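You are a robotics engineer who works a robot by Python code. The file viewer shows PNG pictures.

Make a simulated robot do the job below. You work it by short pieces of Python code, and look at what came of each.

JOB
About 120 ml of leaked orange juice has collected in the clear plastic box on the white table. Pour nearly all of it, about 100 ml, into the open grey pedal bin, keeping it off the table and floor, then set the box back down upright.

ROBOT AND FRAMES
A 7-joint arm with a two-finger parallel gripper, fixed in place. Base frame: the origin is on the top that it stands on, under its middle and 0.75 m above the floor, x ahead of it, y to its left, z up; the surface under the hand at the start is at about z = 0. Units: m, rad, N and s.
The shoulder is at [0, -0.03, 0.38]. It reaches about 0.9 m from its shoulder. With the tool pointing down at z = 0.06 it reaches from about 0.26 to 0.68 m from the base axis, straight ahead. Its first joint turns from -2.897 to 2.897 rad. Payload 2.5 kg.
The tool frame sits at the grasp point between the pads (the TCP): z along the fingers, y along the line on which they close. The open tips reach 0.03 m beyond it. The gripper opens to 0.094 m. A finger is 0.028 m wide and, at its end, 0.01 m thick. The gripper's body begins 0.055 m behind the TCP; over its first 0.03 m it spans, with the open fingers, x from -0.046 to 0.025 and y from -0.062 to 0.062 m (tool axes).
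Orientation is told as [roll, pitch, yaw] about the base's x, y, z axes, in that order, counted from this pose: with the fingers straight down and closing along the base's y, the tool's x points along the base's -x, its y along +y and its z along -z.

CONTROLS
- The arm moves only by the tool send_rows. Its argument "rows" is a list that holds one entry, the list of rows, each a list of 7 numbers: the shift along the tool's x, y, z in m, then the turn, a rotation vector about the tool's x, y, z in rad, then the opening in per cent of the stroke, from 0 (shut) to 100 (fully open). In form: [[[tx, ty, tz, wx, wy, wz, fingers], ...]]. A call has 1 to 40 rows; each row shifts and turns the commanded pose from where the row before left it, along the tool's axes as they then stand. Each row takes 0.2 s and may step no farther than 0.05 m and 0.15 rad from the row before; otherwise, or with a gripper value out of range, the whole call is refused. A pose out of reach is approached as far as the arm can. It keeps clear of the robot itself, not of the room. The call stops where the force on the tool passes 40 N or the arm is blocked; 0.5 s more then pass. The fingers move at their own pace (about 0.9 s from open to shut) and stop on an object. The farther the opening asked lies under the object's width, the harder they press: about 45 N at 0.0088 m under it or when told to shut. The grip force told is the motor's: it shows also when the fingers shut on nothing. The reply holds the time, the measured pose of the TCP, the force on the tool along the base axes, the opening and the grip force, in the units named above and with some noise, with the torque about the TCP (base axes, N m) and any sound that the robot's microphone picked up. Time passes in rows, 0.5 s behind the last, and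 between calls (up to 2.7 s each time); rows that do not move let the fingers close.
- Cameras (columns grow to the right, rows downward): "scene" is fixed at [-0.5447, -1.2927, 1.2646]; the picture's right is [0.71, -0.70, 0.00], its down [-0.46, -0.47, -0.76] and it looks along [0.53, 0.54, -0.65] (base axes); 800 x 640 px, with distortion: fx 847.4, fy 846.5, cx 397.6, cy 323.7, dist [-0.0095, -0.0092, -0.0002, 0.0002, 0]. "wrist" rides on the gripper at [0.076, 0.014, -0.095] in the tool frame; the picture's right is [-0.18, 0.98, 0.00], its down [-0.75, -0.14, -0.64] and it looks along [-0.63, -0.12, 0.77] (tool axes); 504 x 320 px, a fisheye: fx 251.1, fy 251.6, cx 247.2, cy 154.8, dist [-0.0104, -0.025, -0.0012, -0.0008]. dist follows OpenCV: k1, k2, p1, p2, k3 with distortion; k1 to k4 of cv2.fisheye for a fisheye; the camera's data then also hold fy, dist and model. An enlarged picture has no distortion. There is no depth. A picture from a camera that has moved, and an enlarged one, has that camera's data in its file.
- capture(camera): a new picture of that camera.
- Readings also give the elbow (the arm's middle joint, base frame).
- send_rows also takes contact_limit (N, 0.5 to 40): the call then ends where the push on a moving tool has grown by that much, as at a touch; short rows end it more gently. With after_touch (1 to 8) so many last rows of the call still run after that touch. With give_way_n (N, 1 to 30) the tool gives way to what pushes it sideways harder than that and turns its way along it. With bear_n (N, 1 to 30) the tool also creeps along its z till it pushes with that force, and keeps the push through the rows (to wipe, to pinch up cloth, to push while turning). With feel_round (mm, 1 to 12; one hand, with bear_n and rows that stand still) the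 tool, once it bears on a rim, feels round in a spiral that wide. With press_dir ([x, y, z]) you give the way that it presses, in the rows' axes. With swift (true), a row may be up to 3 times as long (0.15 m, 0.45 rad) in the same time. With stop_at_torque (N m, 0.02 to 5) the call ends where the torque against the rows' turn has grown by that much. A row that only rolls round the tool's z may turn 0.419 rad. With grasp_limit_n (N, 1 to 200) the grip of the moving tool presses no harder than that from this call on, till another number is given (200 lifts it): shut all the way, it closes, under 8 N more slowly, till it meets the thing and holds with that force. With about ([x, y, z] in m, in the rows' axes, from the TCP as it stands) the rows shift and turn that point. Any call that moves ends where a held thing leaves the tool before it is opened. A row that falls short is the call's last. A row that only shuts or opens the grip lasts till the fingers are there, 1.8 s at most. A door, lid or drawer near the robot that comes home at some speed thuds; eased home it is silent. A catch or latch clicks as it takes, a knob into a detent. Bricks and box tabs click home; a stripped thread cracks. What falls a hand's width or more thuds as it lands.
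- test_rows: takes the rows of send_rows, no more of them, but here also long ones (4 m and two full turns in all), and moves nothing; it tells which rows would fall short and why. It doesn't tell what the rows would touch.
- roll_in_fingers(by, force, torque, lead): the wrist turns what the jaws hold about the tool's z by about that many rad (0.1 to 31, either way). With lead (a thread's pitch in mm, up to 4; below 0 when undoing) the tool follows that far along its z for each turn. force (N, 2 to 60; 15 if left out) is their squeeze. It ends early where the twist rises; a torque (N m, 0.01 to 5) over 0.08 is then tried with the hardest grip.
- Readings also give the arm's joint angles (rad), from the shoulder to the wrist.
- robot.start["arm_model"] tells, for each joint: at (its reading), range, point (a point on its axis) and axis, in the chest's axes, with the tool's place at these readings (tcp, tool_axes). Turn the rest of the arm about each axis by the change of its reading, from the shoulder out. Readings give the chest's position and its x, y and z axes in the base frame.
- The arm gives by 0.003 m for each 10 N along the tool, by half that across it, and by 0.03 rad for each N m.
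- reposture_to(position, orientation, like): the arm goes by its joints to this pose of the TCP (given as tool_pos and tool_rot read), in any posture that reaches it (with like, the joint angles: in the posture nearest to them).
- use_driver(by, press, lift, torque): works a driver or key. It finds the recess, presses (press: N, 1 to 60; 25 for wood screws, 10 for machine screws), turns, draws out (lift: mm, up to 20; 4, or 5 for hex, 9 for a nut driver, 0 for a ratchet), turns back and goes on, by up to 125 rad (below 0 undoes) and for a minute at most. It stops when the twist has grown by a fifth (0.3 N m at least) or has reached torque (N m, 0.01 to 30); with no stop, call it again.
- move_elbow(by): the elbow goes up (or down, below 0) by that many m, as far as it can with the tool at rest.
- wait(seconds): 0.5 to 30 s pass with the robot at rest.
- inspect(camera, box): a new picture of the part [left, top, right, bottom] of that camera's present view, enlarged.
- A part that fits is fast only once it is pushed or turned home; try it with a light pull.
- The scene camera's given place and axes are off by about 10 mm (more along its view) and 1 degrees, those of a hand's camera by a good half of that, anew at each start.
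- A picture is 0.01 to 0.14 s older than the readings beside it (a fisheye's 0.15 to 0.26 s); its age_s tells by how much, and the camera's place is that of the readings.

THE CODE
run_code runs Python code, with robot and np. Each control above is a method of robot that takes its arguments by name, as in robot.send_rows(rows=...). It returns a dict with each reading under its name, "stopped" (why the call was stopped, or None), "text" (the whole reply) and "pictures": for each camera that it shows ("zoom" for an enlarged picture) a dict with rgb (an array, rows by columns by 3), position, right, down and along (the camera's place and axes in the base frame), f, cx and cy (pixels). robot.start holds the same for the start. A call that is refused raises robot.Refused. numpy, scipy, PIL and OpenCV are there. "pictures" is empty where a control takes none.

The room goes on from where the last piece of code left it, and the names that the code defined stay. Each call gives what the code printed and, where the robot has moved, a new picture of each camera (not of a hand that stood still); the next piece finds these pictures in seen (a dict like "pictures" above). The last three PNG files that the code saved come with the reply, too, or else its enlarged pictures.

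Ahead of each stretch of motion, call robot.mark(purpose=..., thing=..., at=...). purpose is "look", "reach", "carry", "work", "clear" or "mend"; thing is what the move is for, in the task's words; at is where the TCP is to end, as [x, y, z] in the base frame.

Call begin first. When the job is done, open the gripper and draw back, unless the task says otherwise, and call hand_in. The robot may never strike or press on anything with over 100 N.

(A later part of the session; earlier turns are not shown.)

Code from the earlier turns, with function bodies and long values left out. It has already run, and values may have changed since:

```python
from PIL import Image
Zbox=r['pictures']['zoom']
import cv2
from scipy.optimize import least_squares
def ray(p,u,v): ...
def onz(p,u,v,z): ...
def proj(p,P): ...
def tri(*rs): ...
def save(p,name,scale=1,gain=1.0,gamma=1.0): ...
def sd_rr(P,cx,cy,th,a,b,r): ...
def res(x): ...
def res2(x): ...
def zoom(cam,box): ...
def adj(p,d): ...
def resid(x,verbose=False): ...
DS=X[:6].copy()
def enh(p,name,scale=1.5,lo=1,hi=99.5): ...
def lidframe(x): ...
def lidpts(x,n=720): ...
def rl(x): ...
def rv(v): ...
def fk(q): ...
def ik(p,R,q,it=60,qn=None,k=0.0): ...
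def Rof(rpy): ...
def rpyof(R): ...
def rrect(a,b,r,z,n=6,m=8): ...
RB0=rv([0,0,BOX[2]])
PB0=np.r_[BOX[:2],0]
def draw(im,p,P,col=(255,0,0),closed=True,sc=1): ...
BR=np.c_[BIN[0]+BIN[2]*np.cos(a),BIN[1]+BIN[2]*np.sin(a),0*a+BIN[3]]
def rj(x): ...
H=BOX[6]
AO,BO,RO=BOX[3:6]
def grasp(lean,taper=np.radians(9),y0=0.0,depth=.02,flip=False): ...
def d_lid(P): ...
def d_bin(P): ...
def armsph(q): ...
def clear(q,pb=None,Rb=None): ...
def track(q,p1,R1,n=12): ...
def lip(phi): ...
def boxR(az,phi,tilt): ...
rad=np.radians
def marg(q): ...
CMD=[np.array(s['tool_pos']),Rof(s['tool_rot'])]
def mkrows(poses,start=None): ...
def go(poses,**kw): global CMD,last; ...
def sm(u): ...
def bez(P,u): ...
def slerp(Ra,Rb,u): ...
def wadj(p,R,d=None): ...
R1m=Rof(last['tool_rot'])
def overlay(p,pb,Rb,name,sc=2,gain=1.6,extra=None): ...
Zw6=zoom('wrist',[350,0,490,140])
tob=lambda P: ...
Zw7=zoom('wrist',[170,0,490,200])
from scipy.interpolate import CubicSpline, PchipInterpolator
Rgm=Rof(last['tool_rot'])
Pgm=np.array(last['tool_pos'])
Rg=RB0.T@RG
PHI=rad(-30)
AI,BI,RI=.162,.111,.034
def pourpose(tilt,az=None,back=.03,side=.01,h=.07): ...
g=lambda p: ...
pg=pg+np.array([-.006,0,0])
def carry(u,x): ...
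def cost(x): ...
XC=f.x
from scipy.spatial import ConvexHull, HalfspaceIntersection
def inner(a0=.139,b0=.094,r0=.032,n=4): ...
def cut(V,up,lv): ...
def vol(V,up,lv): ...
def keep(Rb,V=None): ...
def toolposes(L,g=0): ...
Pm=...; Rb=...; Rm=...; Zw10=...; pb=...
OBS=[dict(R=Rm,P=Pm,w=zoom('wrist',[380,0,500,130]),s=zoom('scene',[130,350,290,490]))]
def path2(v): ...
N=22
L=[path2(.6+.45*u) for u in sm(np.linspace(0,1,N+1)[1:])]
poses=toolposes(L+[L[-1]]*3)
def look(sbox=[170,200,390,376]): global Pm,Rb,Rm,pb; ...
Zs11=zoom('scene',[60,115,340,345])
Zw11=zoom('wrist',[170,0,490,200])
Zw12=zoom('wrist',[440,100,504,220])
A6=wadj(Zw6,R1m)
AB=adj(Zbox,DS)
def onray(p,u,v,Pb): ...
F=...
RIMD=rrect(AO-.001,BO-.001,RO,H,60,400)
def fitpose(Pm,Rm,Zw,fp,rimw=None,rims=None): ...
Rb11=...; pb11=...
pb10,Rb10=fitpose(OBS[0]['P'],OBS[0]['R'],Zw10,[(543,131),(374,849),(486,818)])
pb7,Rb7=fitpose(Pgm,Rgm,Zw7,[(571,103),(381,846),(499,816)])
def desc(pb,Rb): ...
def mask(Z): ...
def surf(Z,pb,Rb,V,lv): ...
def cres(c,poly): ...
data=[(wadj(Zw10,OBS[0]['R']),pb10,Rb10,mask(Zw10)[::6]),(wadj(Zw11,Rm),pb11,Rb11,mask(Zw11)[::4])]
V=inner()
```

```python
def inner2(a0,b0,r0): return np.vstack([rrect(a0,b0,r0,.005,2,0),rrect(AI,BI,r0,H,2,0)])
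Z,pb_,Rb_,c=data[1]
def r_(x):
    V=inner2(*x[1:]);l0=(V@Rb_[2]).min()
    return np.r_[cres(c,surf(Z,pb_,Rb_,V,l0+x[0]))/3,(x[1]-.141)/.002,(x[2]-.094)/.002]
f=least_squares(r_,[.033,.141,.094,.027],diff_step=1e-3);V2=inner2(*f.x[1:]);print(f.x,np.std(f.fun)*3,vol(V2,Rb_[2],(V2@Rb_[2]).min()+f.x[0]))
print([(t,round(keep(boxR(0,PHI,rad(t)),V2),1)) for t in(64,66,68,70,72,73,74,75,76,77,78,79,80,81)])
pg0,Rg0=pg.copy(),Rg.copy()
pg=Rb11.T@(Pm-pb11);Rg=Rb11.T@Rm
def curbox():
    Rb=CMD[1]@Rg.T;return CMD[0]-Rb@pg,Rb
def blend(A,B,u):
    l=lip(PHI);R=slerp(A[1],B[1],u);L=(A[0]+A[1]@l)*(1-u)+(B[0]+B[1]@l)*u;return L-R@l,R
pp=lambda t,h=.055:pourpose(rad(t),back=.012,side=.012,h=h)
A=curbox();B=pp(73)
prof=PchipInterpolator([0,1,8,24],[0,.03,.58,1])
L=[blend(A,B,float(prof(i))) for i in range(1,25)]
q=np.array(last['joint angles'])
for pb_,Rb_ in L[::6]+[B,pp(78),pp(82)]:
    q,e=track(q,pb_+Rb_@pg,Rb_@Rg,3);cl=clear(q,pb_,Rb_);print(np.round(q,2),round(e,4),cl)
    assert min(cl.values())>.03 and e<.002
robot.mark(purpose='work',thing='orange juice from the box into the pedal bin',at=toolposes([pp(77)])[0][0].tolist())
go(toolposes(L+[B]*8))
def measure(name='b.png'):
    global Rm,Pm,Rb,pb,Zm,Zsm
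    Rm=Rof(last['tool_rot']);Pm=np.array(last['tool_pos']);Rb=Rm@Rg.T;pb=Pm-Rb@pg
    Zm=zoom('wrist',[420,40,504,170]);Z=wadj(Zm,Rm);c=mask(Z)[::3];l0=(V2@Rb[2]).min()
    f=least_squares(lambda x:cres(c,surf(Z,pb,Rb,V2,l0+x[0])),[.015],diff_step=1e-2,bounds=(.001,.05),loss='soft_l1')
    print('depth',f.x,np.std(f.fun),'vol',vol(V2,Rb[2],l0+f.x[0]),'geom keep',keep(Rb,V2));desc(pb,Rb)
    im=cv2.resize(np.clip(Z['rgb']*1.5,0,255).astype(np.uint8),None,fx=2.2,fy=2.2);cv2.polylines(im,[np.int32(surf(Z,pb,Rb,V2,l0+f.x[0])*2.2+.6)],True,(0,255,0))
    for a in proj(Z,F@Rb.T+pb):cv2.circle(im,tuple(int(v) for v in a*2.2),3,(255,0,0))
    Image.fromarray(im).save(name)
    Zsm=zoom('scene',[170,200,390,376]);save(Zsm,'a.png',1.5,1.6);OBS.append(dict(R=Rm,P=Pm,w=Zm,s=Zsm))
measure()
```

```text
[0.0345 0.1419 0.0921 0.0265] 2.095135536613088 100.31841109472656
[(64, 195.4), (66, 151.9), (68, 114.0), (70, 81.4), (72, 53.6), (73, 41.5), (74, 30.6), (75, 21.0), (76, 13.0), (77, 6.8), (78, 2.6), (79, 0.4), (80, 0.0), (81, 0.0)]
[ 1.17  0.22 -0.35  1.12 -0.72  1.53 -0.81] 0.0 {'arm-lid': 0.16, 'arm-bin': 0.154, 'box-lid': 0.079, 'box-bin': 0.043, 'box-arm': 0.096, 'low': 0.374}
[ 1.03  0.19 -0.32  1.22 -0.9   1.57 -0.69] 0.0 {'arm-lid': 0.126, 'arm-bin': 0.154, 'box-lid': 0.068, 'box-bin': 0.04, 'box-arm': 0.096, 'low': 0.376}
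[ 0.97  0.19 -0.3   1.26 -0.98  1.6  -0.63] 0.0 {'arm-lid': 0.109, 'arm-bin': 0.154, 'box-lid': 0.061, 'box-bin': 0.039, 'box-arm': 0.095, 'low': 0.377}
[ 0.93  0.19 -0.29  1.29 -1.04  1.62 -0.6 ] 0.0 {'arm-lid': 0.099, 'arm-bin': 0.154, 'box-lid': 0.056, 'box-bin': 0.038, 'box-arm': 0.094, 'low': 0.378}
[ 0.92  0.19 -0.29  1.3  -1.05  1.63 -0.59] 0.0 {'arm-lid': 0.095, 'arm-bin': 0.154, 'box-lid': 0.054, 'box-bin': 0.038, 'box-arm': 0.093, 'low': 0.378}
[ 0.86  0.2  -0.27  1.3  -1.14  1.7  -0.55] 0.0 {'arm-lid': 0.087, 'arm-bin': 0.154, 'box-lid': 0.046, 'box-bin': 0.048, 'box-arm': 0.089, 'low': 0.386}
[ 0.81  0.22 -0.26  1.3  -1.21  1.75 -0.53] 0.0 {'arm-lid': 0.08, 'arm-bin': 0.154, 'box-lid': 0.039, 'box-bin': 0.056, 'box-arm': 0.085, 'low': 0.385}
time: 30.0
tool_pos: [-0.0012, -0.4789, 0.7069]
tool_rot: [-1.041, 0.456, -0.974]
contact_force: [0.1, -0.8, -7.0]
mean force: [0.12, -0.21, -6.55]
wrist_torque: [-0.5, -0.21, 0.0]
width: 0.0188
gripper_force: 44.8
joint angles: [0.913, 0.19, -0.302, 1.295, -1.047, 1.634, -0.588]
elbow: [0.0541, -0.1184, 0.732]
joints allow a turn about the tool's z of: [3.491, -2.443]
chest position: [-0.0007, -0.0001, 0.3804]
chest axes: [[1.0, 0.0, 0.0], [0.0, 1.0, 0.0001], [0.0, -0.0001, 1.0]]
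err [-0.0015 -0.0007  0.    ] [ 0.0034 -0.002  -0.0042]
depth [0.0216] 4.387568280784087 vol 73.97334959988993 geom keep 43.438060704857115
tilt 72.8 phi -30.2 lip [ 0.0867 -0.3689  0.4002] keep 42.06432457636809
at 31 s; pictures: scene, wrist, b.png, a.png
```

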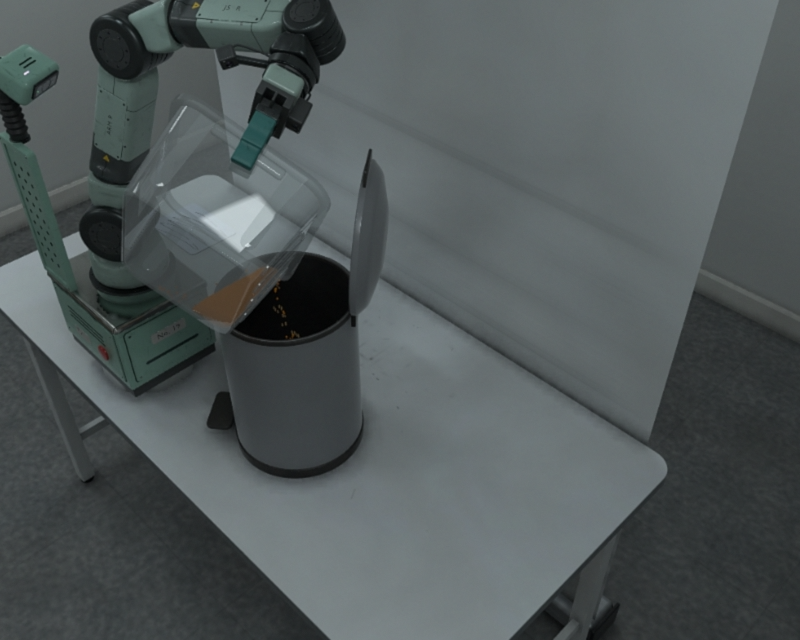

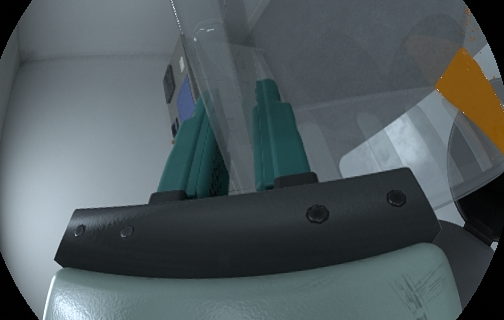

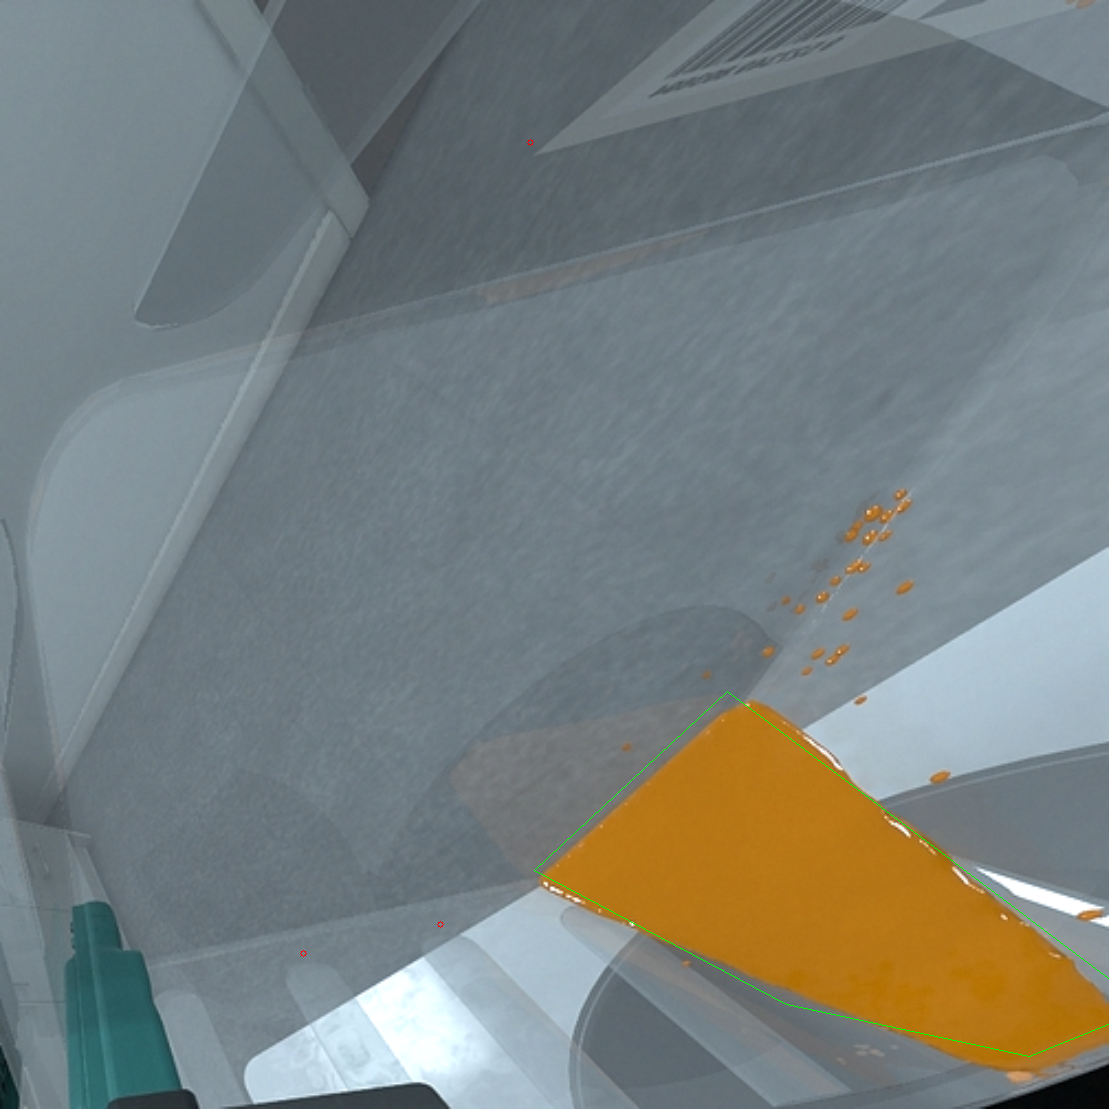

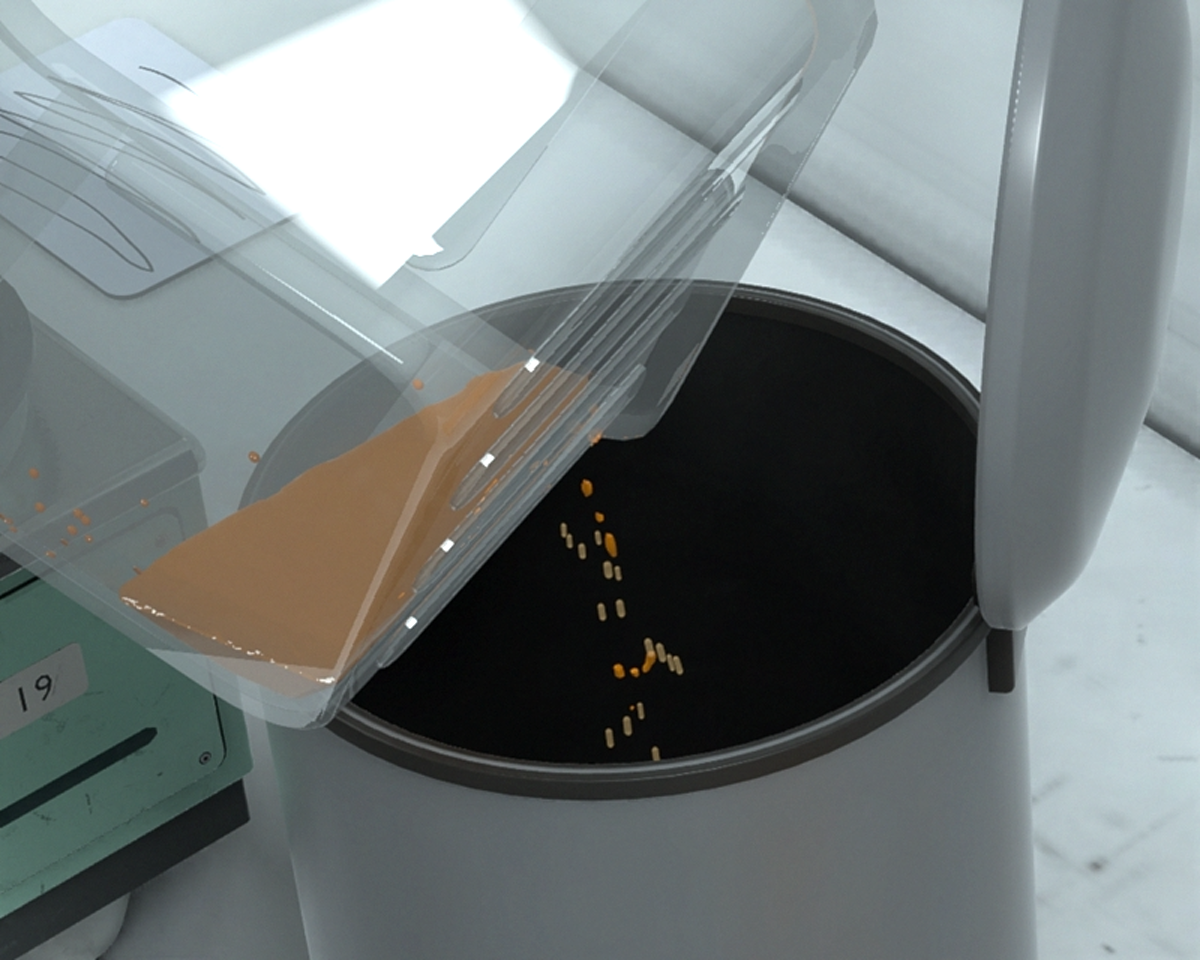

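```python
measure()
A=curbox();B=pp(77.5,.05)
L=[blend(A,B,u) for u in sm(np.linspace(0,1,13)[1:])]
go(toolposes(L+[B]*10))
measure()
```

```text
depth [0.0206] 4.432996167900057 vol 65.76626353206376 geom keep 43.438060704857115
tilt 72.8 phi -30.2 lip [ 0.0867 -0.3689  0.4002] keep 42.06432457636809
time: 39.2
tool_pos: [0.023, -0.4712, 0.71]
tool_rot: [-1.127, 0.479, -1.012]
contact_force: [0.0, 0.0, -5.0]
mean force: [-0.17, 0.07, -6.17]
wrist_torque: [-0.44, -0.26, 0.02]
width: 0.0188
gripper_force: 44.9
joint angles: [0.852, 0.197, -0.288, 1.325, -1.127, 1.682, -0.539]
elbow: [0.0618, -0.1183, 0.7323]
joints allow a turn about the tool's z of: [3.491, -2.443]
chest position: [-0.0007, -0.0001, 0.3804]
chest axes: [[1.0, 0.0, 0.0], [0.0, 1.0, 0.0001], [0.0, -0.0001, 1.0]]
err [-0.001   0.0007  0.0003] [ 0.0007 -0.0011 -0.0036]
depth [0.0106] 4.65742461297093 vol 26.364223763381318 geom keep 4.743436866056354
tilt 77.4 phi -30.0 lip [ 0.0869 -0.3681  0.395 ] keep 4.846244640406784
at 40 s; pictures: scene, wrist, b.png, a.png
```

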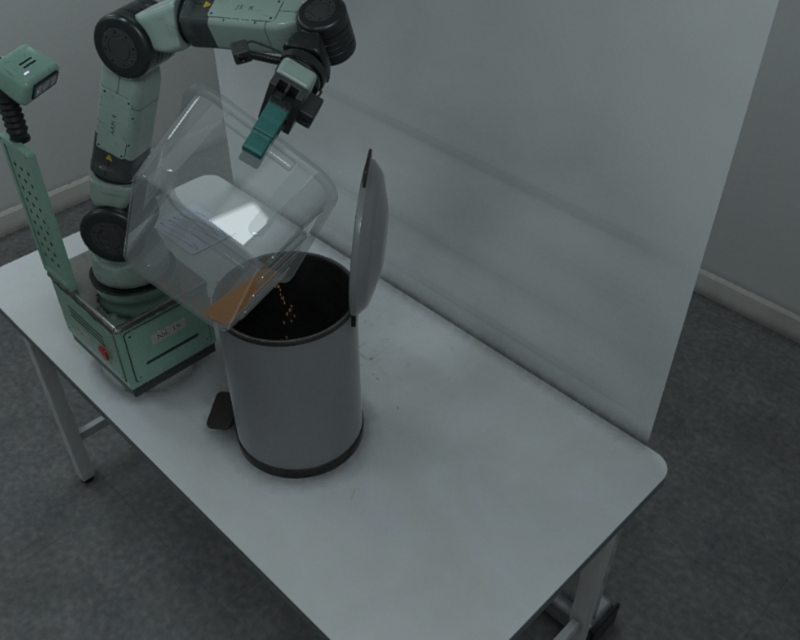

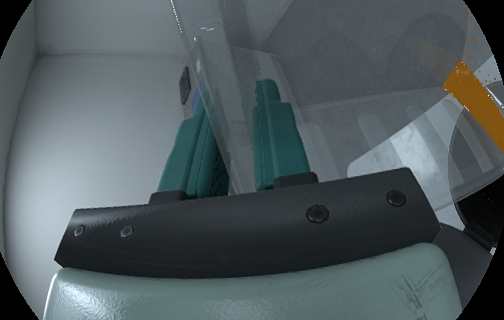

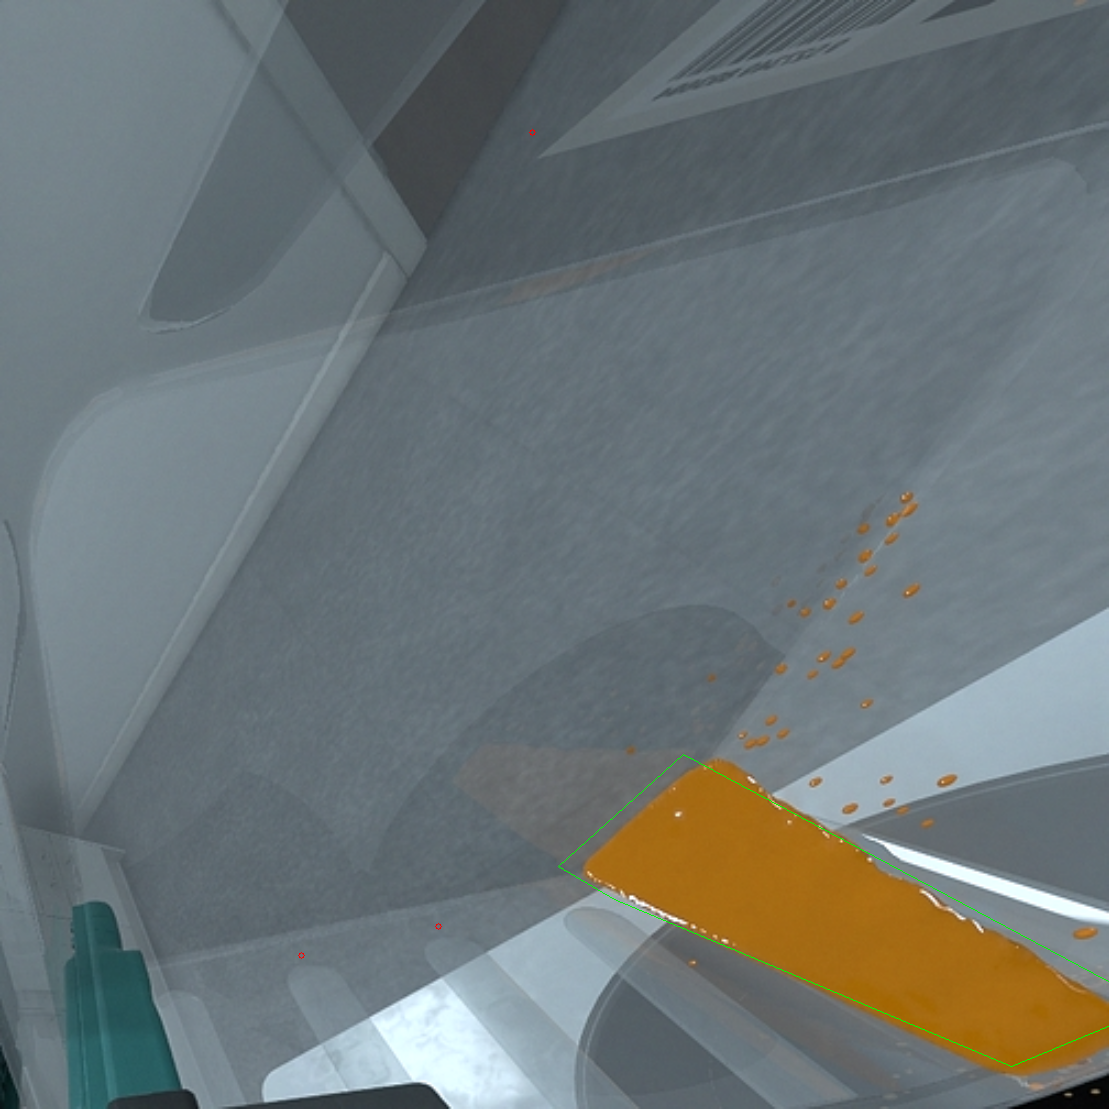

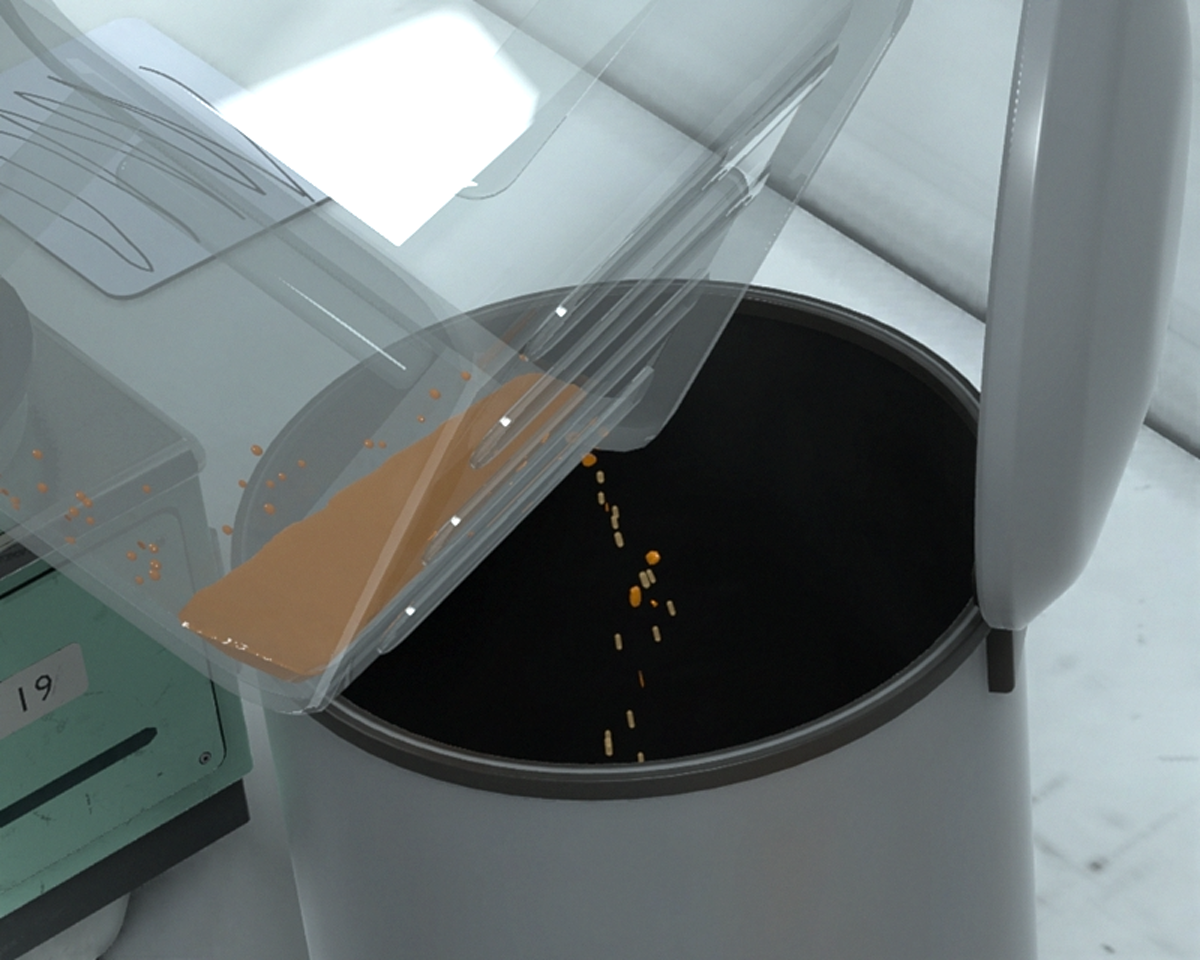

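```python
measure()
pbx,Rbx=fitpose(Pm,Rm,Zm,[(537,158),(308,966),(443,936)]);desc(pbx,Rbx)
def volfit(Z,pb,Rb,V,free=True,name=None):
    c=mask(Z)[::3];c=c[c[:,0]<500];l0=(V@Rb[2]).min()
    def poly(x):return surf(Z,pb,Rb,V,l0+x[0]/1000)+(x[1:]-10)*free
    f=least_squares(lambda x:np.r_[cres(c,poly(x)),(x[1:]-10)*.3],[12.,10,10],diff_step=1e-2,loss='soft_l1',bounds=([.5,-20,-20],[50,40,40]))
    if name:
        im=cv2.resize(np.clip(Z['rgb']*1.5,0,255).astype(np.uint8),None,fx=2.2,fy=2.2);cv2.polylines(im,[np.int32(poly(f.x)*2.2+.6)],True,(0,255,0));Image.fromarray(im).save(name)
    return round(vol(V,Rb[2],l0+f.x[0]/1000),1),np.round(f.x-[0,10,10],1),round(np.std(f.fun),2)
for nm,V in[('round',inner()),('ch27',V2),('ch22',inner2(.141,.094,.022)),('ch32',inner2(.141,.094,.032))]:
    print(nm,volfit(data[1][0],pb11,Rb11,V),volfit(wadj(Zm,Rm),pbx,Rbx,V,name='b.png' if nm=='ch27' else None))
```

```text
depth [0.0101] 4.381460972088066 vol 23.080218629790927 geom keep 4.743436866056354
tilt 77.4 phi -30.0 lip [ 0.0869 -0.3681  0.395 ] keep 4.846244640406784
dx [0.0009 0.     0.0013] drot deg [-1.2203 -0.4278 -0.3773] [-0.   0.  -0.9 -0.9  0.7  0.5  0.5  0.   0.6 -0.4 -0.1 -0.1]
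tilt 76.5 phi -29.5 lip [ 0.0927 -0.3676  0.3953] keep 10.598350357336852
round (104.6, array([34.8,  4.7, -3.5]), np.float64(2.35)) (21.3, array([ 9.9,  5.9, -4.5]), np.float64(3.84))
ch27 (100.3, array([34.5,  0.5,  0. ]), np.float64(2.08)) (22.9, array([11.2,  1. ,  1.6]), np.float64(4.89))
ch22 (106.7, array([36. ,  3.1, -3. ]), np.float64(2.39)) (25.6, array([11.8,  5.9, -4.5]), np.float64(4.07))
ch32 (94.4, array([33. ,  1.1,  0.1]), np.float64(3.07)) (21.8, array([11.1, -3. ,  7.1]), np.float64(5.83))
at 43 s; pictures: a.png, b.png
```

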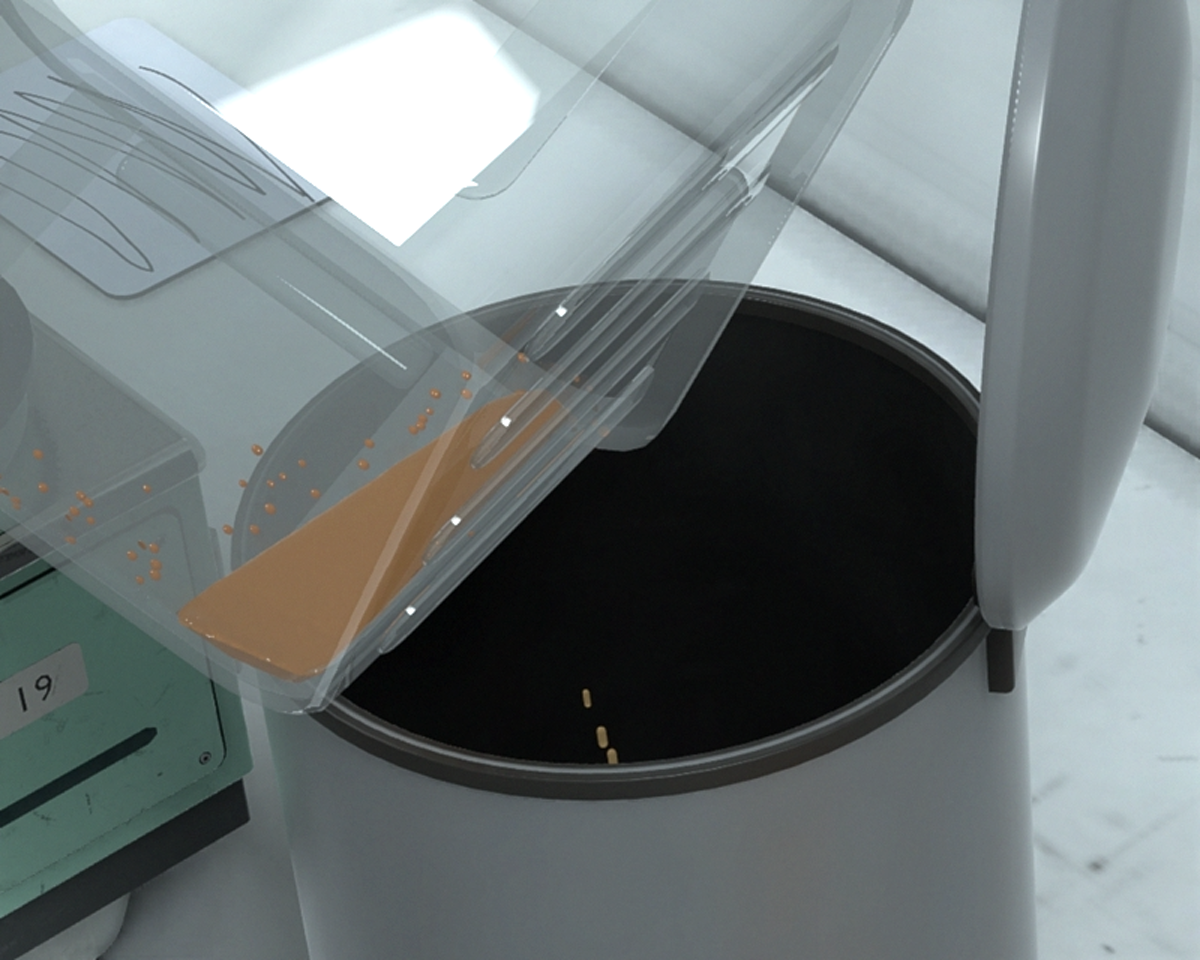

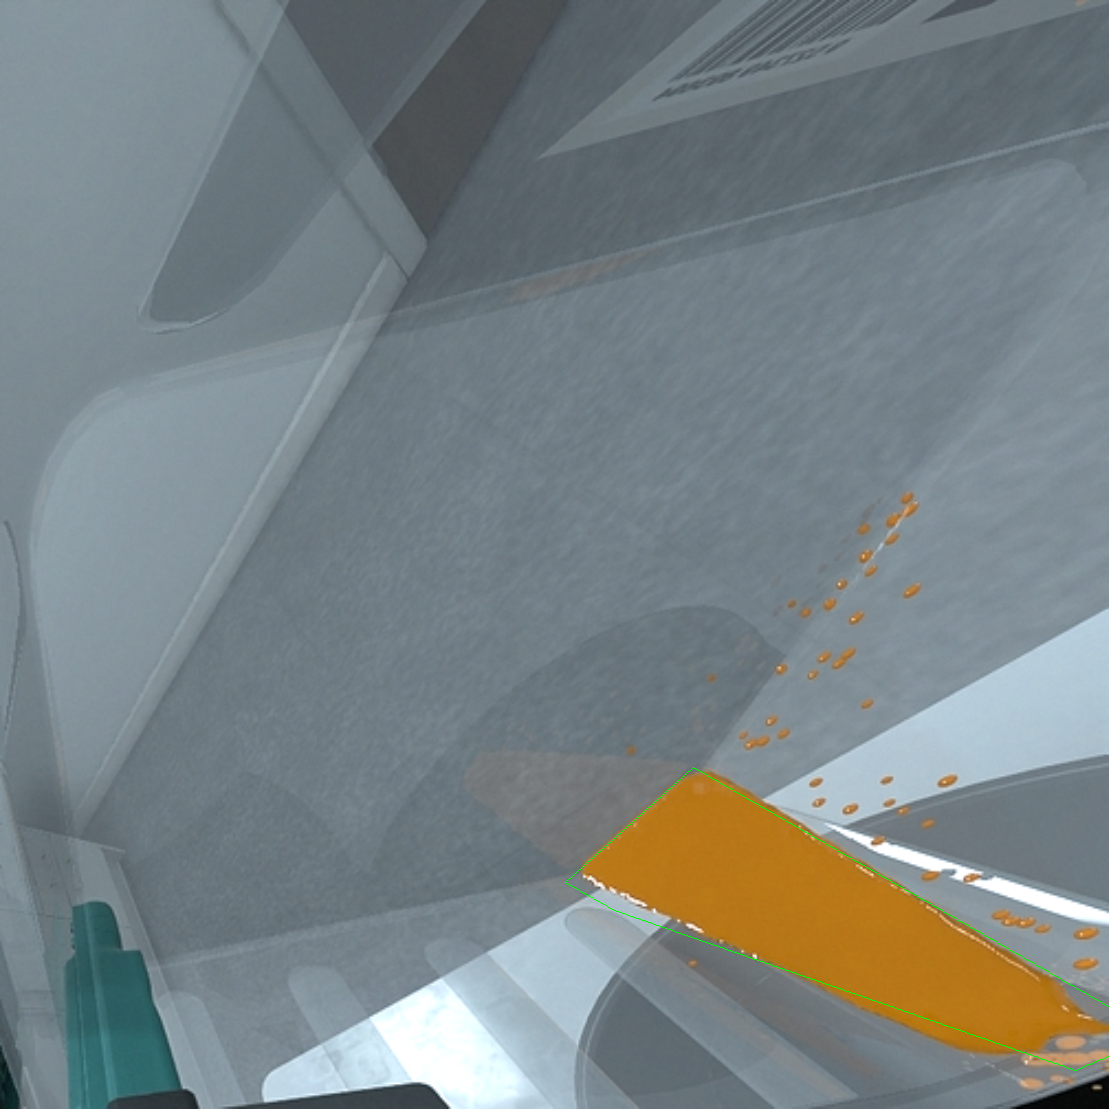

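```python
A=curbox();B=pp(79.6,.048)
L=[blend(A,B,u) for u in sm(np.linspace(0,1,9)[1:])]
go(toolposes(L+[B]*16))
measure()
pbx,Rbx=fitpose(Pm,Rm,Zm,[(538,160),(308,967),(443,937)]);desc(pbx,Rbx)
for nm,V in[('round',inner()),('ch27',V2)]:
    print(nm,volfit(wadj(Zm,Rm),pbx,Rbx,V,name='b.png' if nm=='ch27' else None))
```

```text
time: 50.7
tool_pos: [0.0353, -0.4694, 0.7109]
tool_rot: [-1.163, 0.491, -1.031]
contact_force: [0.4, -0.1, -6.5]
mean force: [0.01, -0.03, -5.83]
wrist_torque: [-0.41, -0.27, -0.01]
width: 0.0188
gripper_force: 45.1
joint angles: [0.826, 0.208, -0.283, 1.323, -1.159, 1.709, -0.527]
elbow: [0.0649, -0.1199, 0.7273]
joints allow a turn about the tool's z of: [3.491, -2.443]
chest position: [-0.0007, -0.0001, 0.3804]
chest axes: [[1.0, 0.0, 0.0], [0.0, 1.0, 0.0001], [0.0, -0.0001, 1.0]]
err [ 0.0001 -0.0005  0.0002] [ 0.0037 -0.0031 -0.0059]
depth [0.0065] 7.8283511708499205 vol 16.032918884480324 geom keep 0.06947789730759464
tilt 79.4 phi -30.2 lip [ 0.0889 -0.3685  0.3933] keep 0.0
dx [ 0.0007 -0.0001  0.0011] drot deg [-1.5878  0.0277 -0.467 ] [-0.   0.  -0.7 -0.8  0.6  0.5  0.4 -0.   0.6 -0.5  0.  -0.1]
tilt 78.6 phi -29.4 lip [ 0.0928 -0.369   0.3929] keep 0.7388222454335829
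round (9.4, array([ 5. ,  0.1, -6. ]), np.float64(2.86))
ch27 (12.3, array([ 6.8, -1.8,  4.3]), np.float64(3.46))
at 51 s; pictures: scene, wrist, a.png, b.png
```

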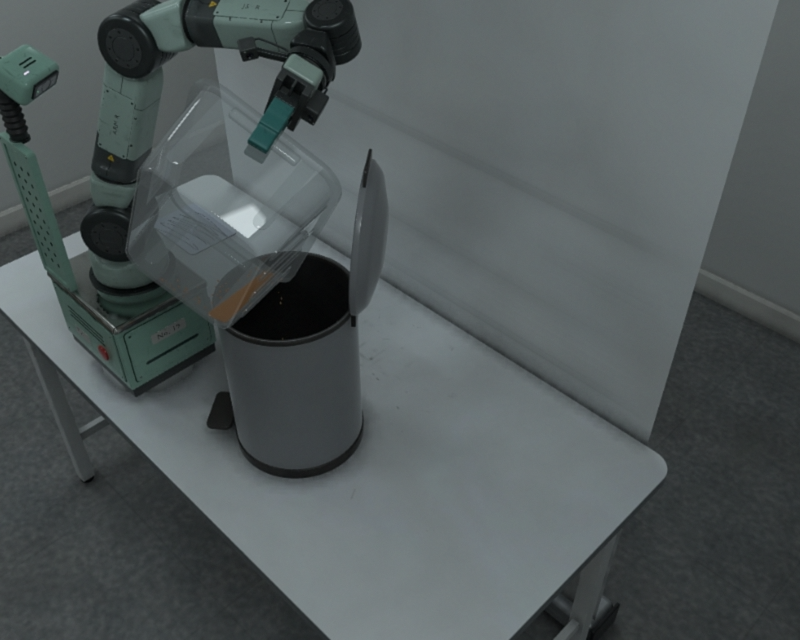

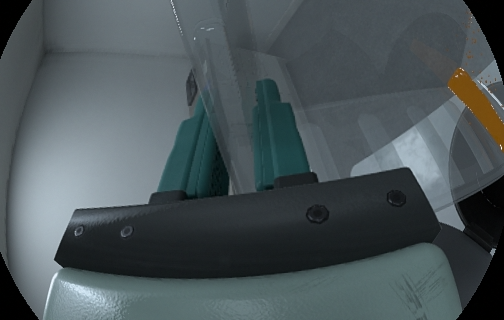

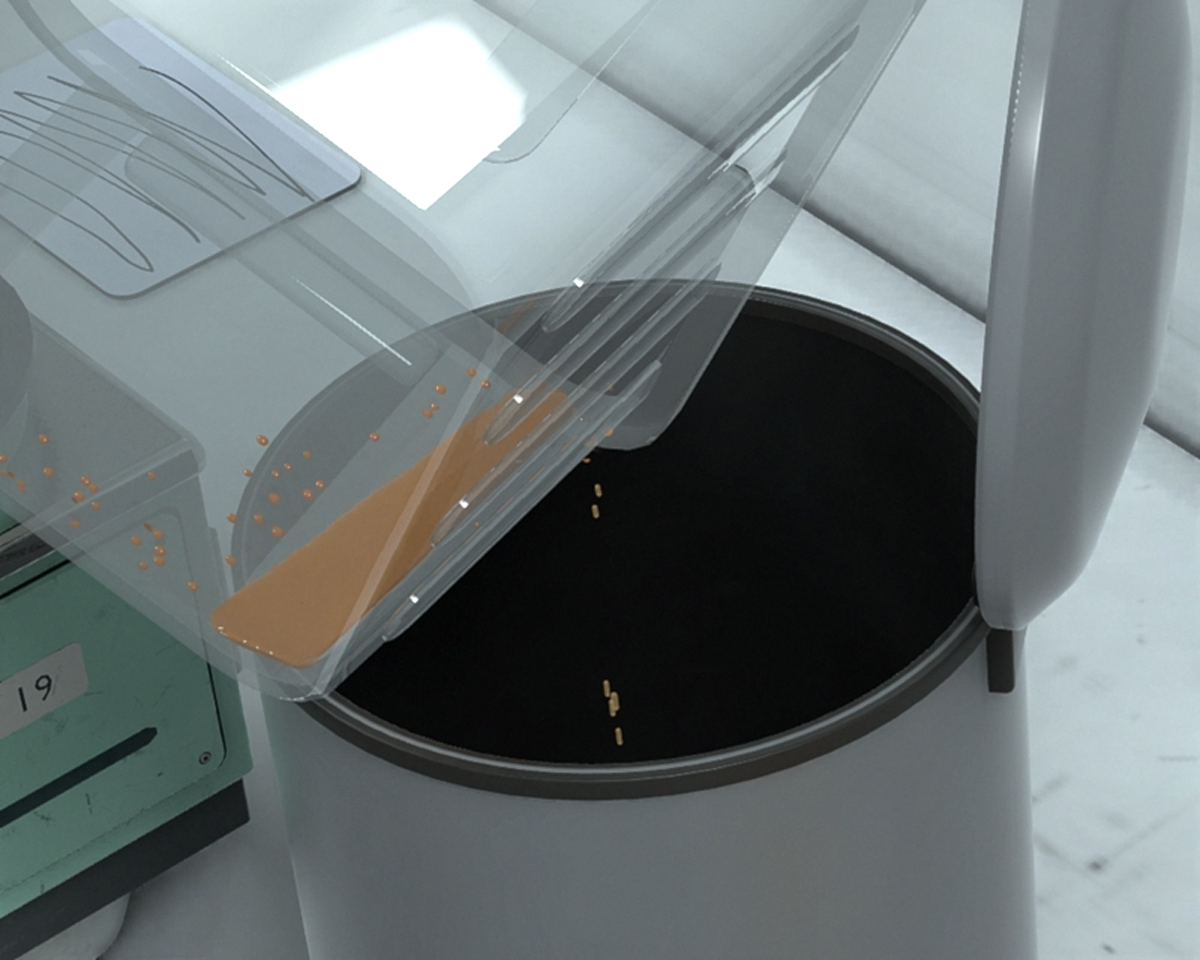

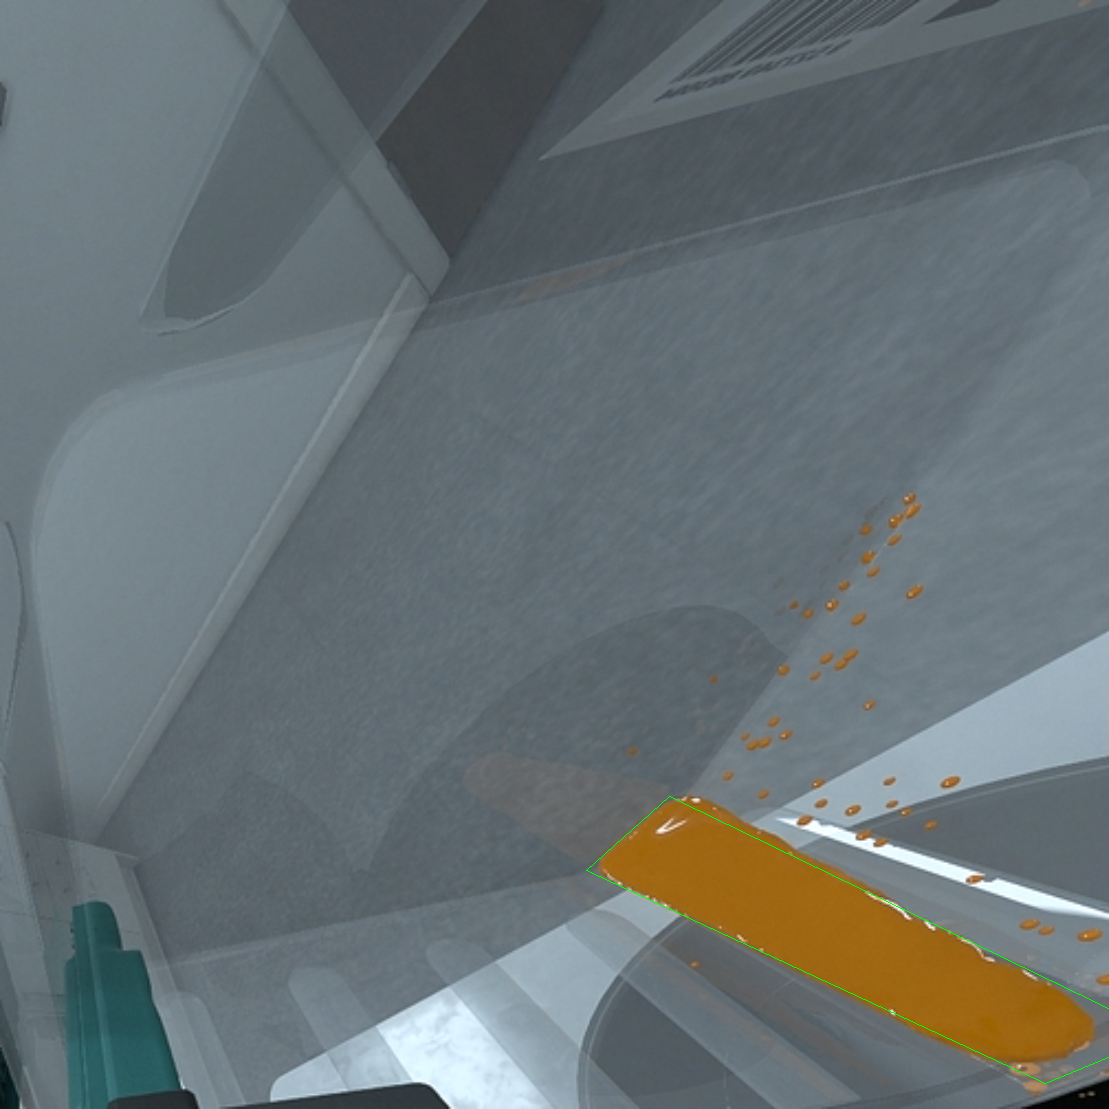

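```python
A=curbox();B=pourpose(rad(55),back=.02,side=.01,h=.10)
L=[blend(A,B,u) for u in sm(np.linspace(0,1,14)[1:])]
q=np.array(last['joint angles'])
for pb_,Rb_ in L[::3]:
    q,e=track(q,pb_+Rb_@pg,Rb_@Rg,3);cl=clear(q,pb_,Rb_);assert min(cl.values())>.03 and e<.002,cl
go(toolposes(L+[B]*10))
measure()
Zw13=zoom('wrist',[170,0,490,200]);enh(Zw13,'c.png',2.2)
```

```text
time: 58.8
tool_pos: [-0.0943, -0.5049, 0.7021]
tool_rot: [-0.733, 0.331, -0.854]
contact_force: [0.0, -0.7, -6.6]
mean force: [-0.16, -0.05, -5.59]
wrist_torque: [-0.51, 0.03, -0.02]
width: 0.0188
gripper_force: 45.1
joint angles: [1.253, 0.239, -0.305, 1.082, -0.665, 1.527, -0.89]
elbow: [0.0252, -0.1489, 0.7286]
joints allow a turn about the tool's z of: [4.014, -2.094]
chest position: [-0.0007, -0.0001, 0.3804]
chest axes: [[1.0, 0.0, 0.0], [0.0, 1.0, 0.0001], [0.0, -0.0001, 1.0]]
err [-0.001   0.0004 -0.0001] [-0.0013  0.0008 -0.0031]
depth [0.0195] 5.960003696678052 vol 20.734619822533684 geom keep 477.40724546556834
tilt 55.1 phi -29.9 lip [ 0.0791 -0.3731  0.4442] keep 459.3091528735978
at 59 s; pictures: scene, wrist, b.png, a.png, c.png
```

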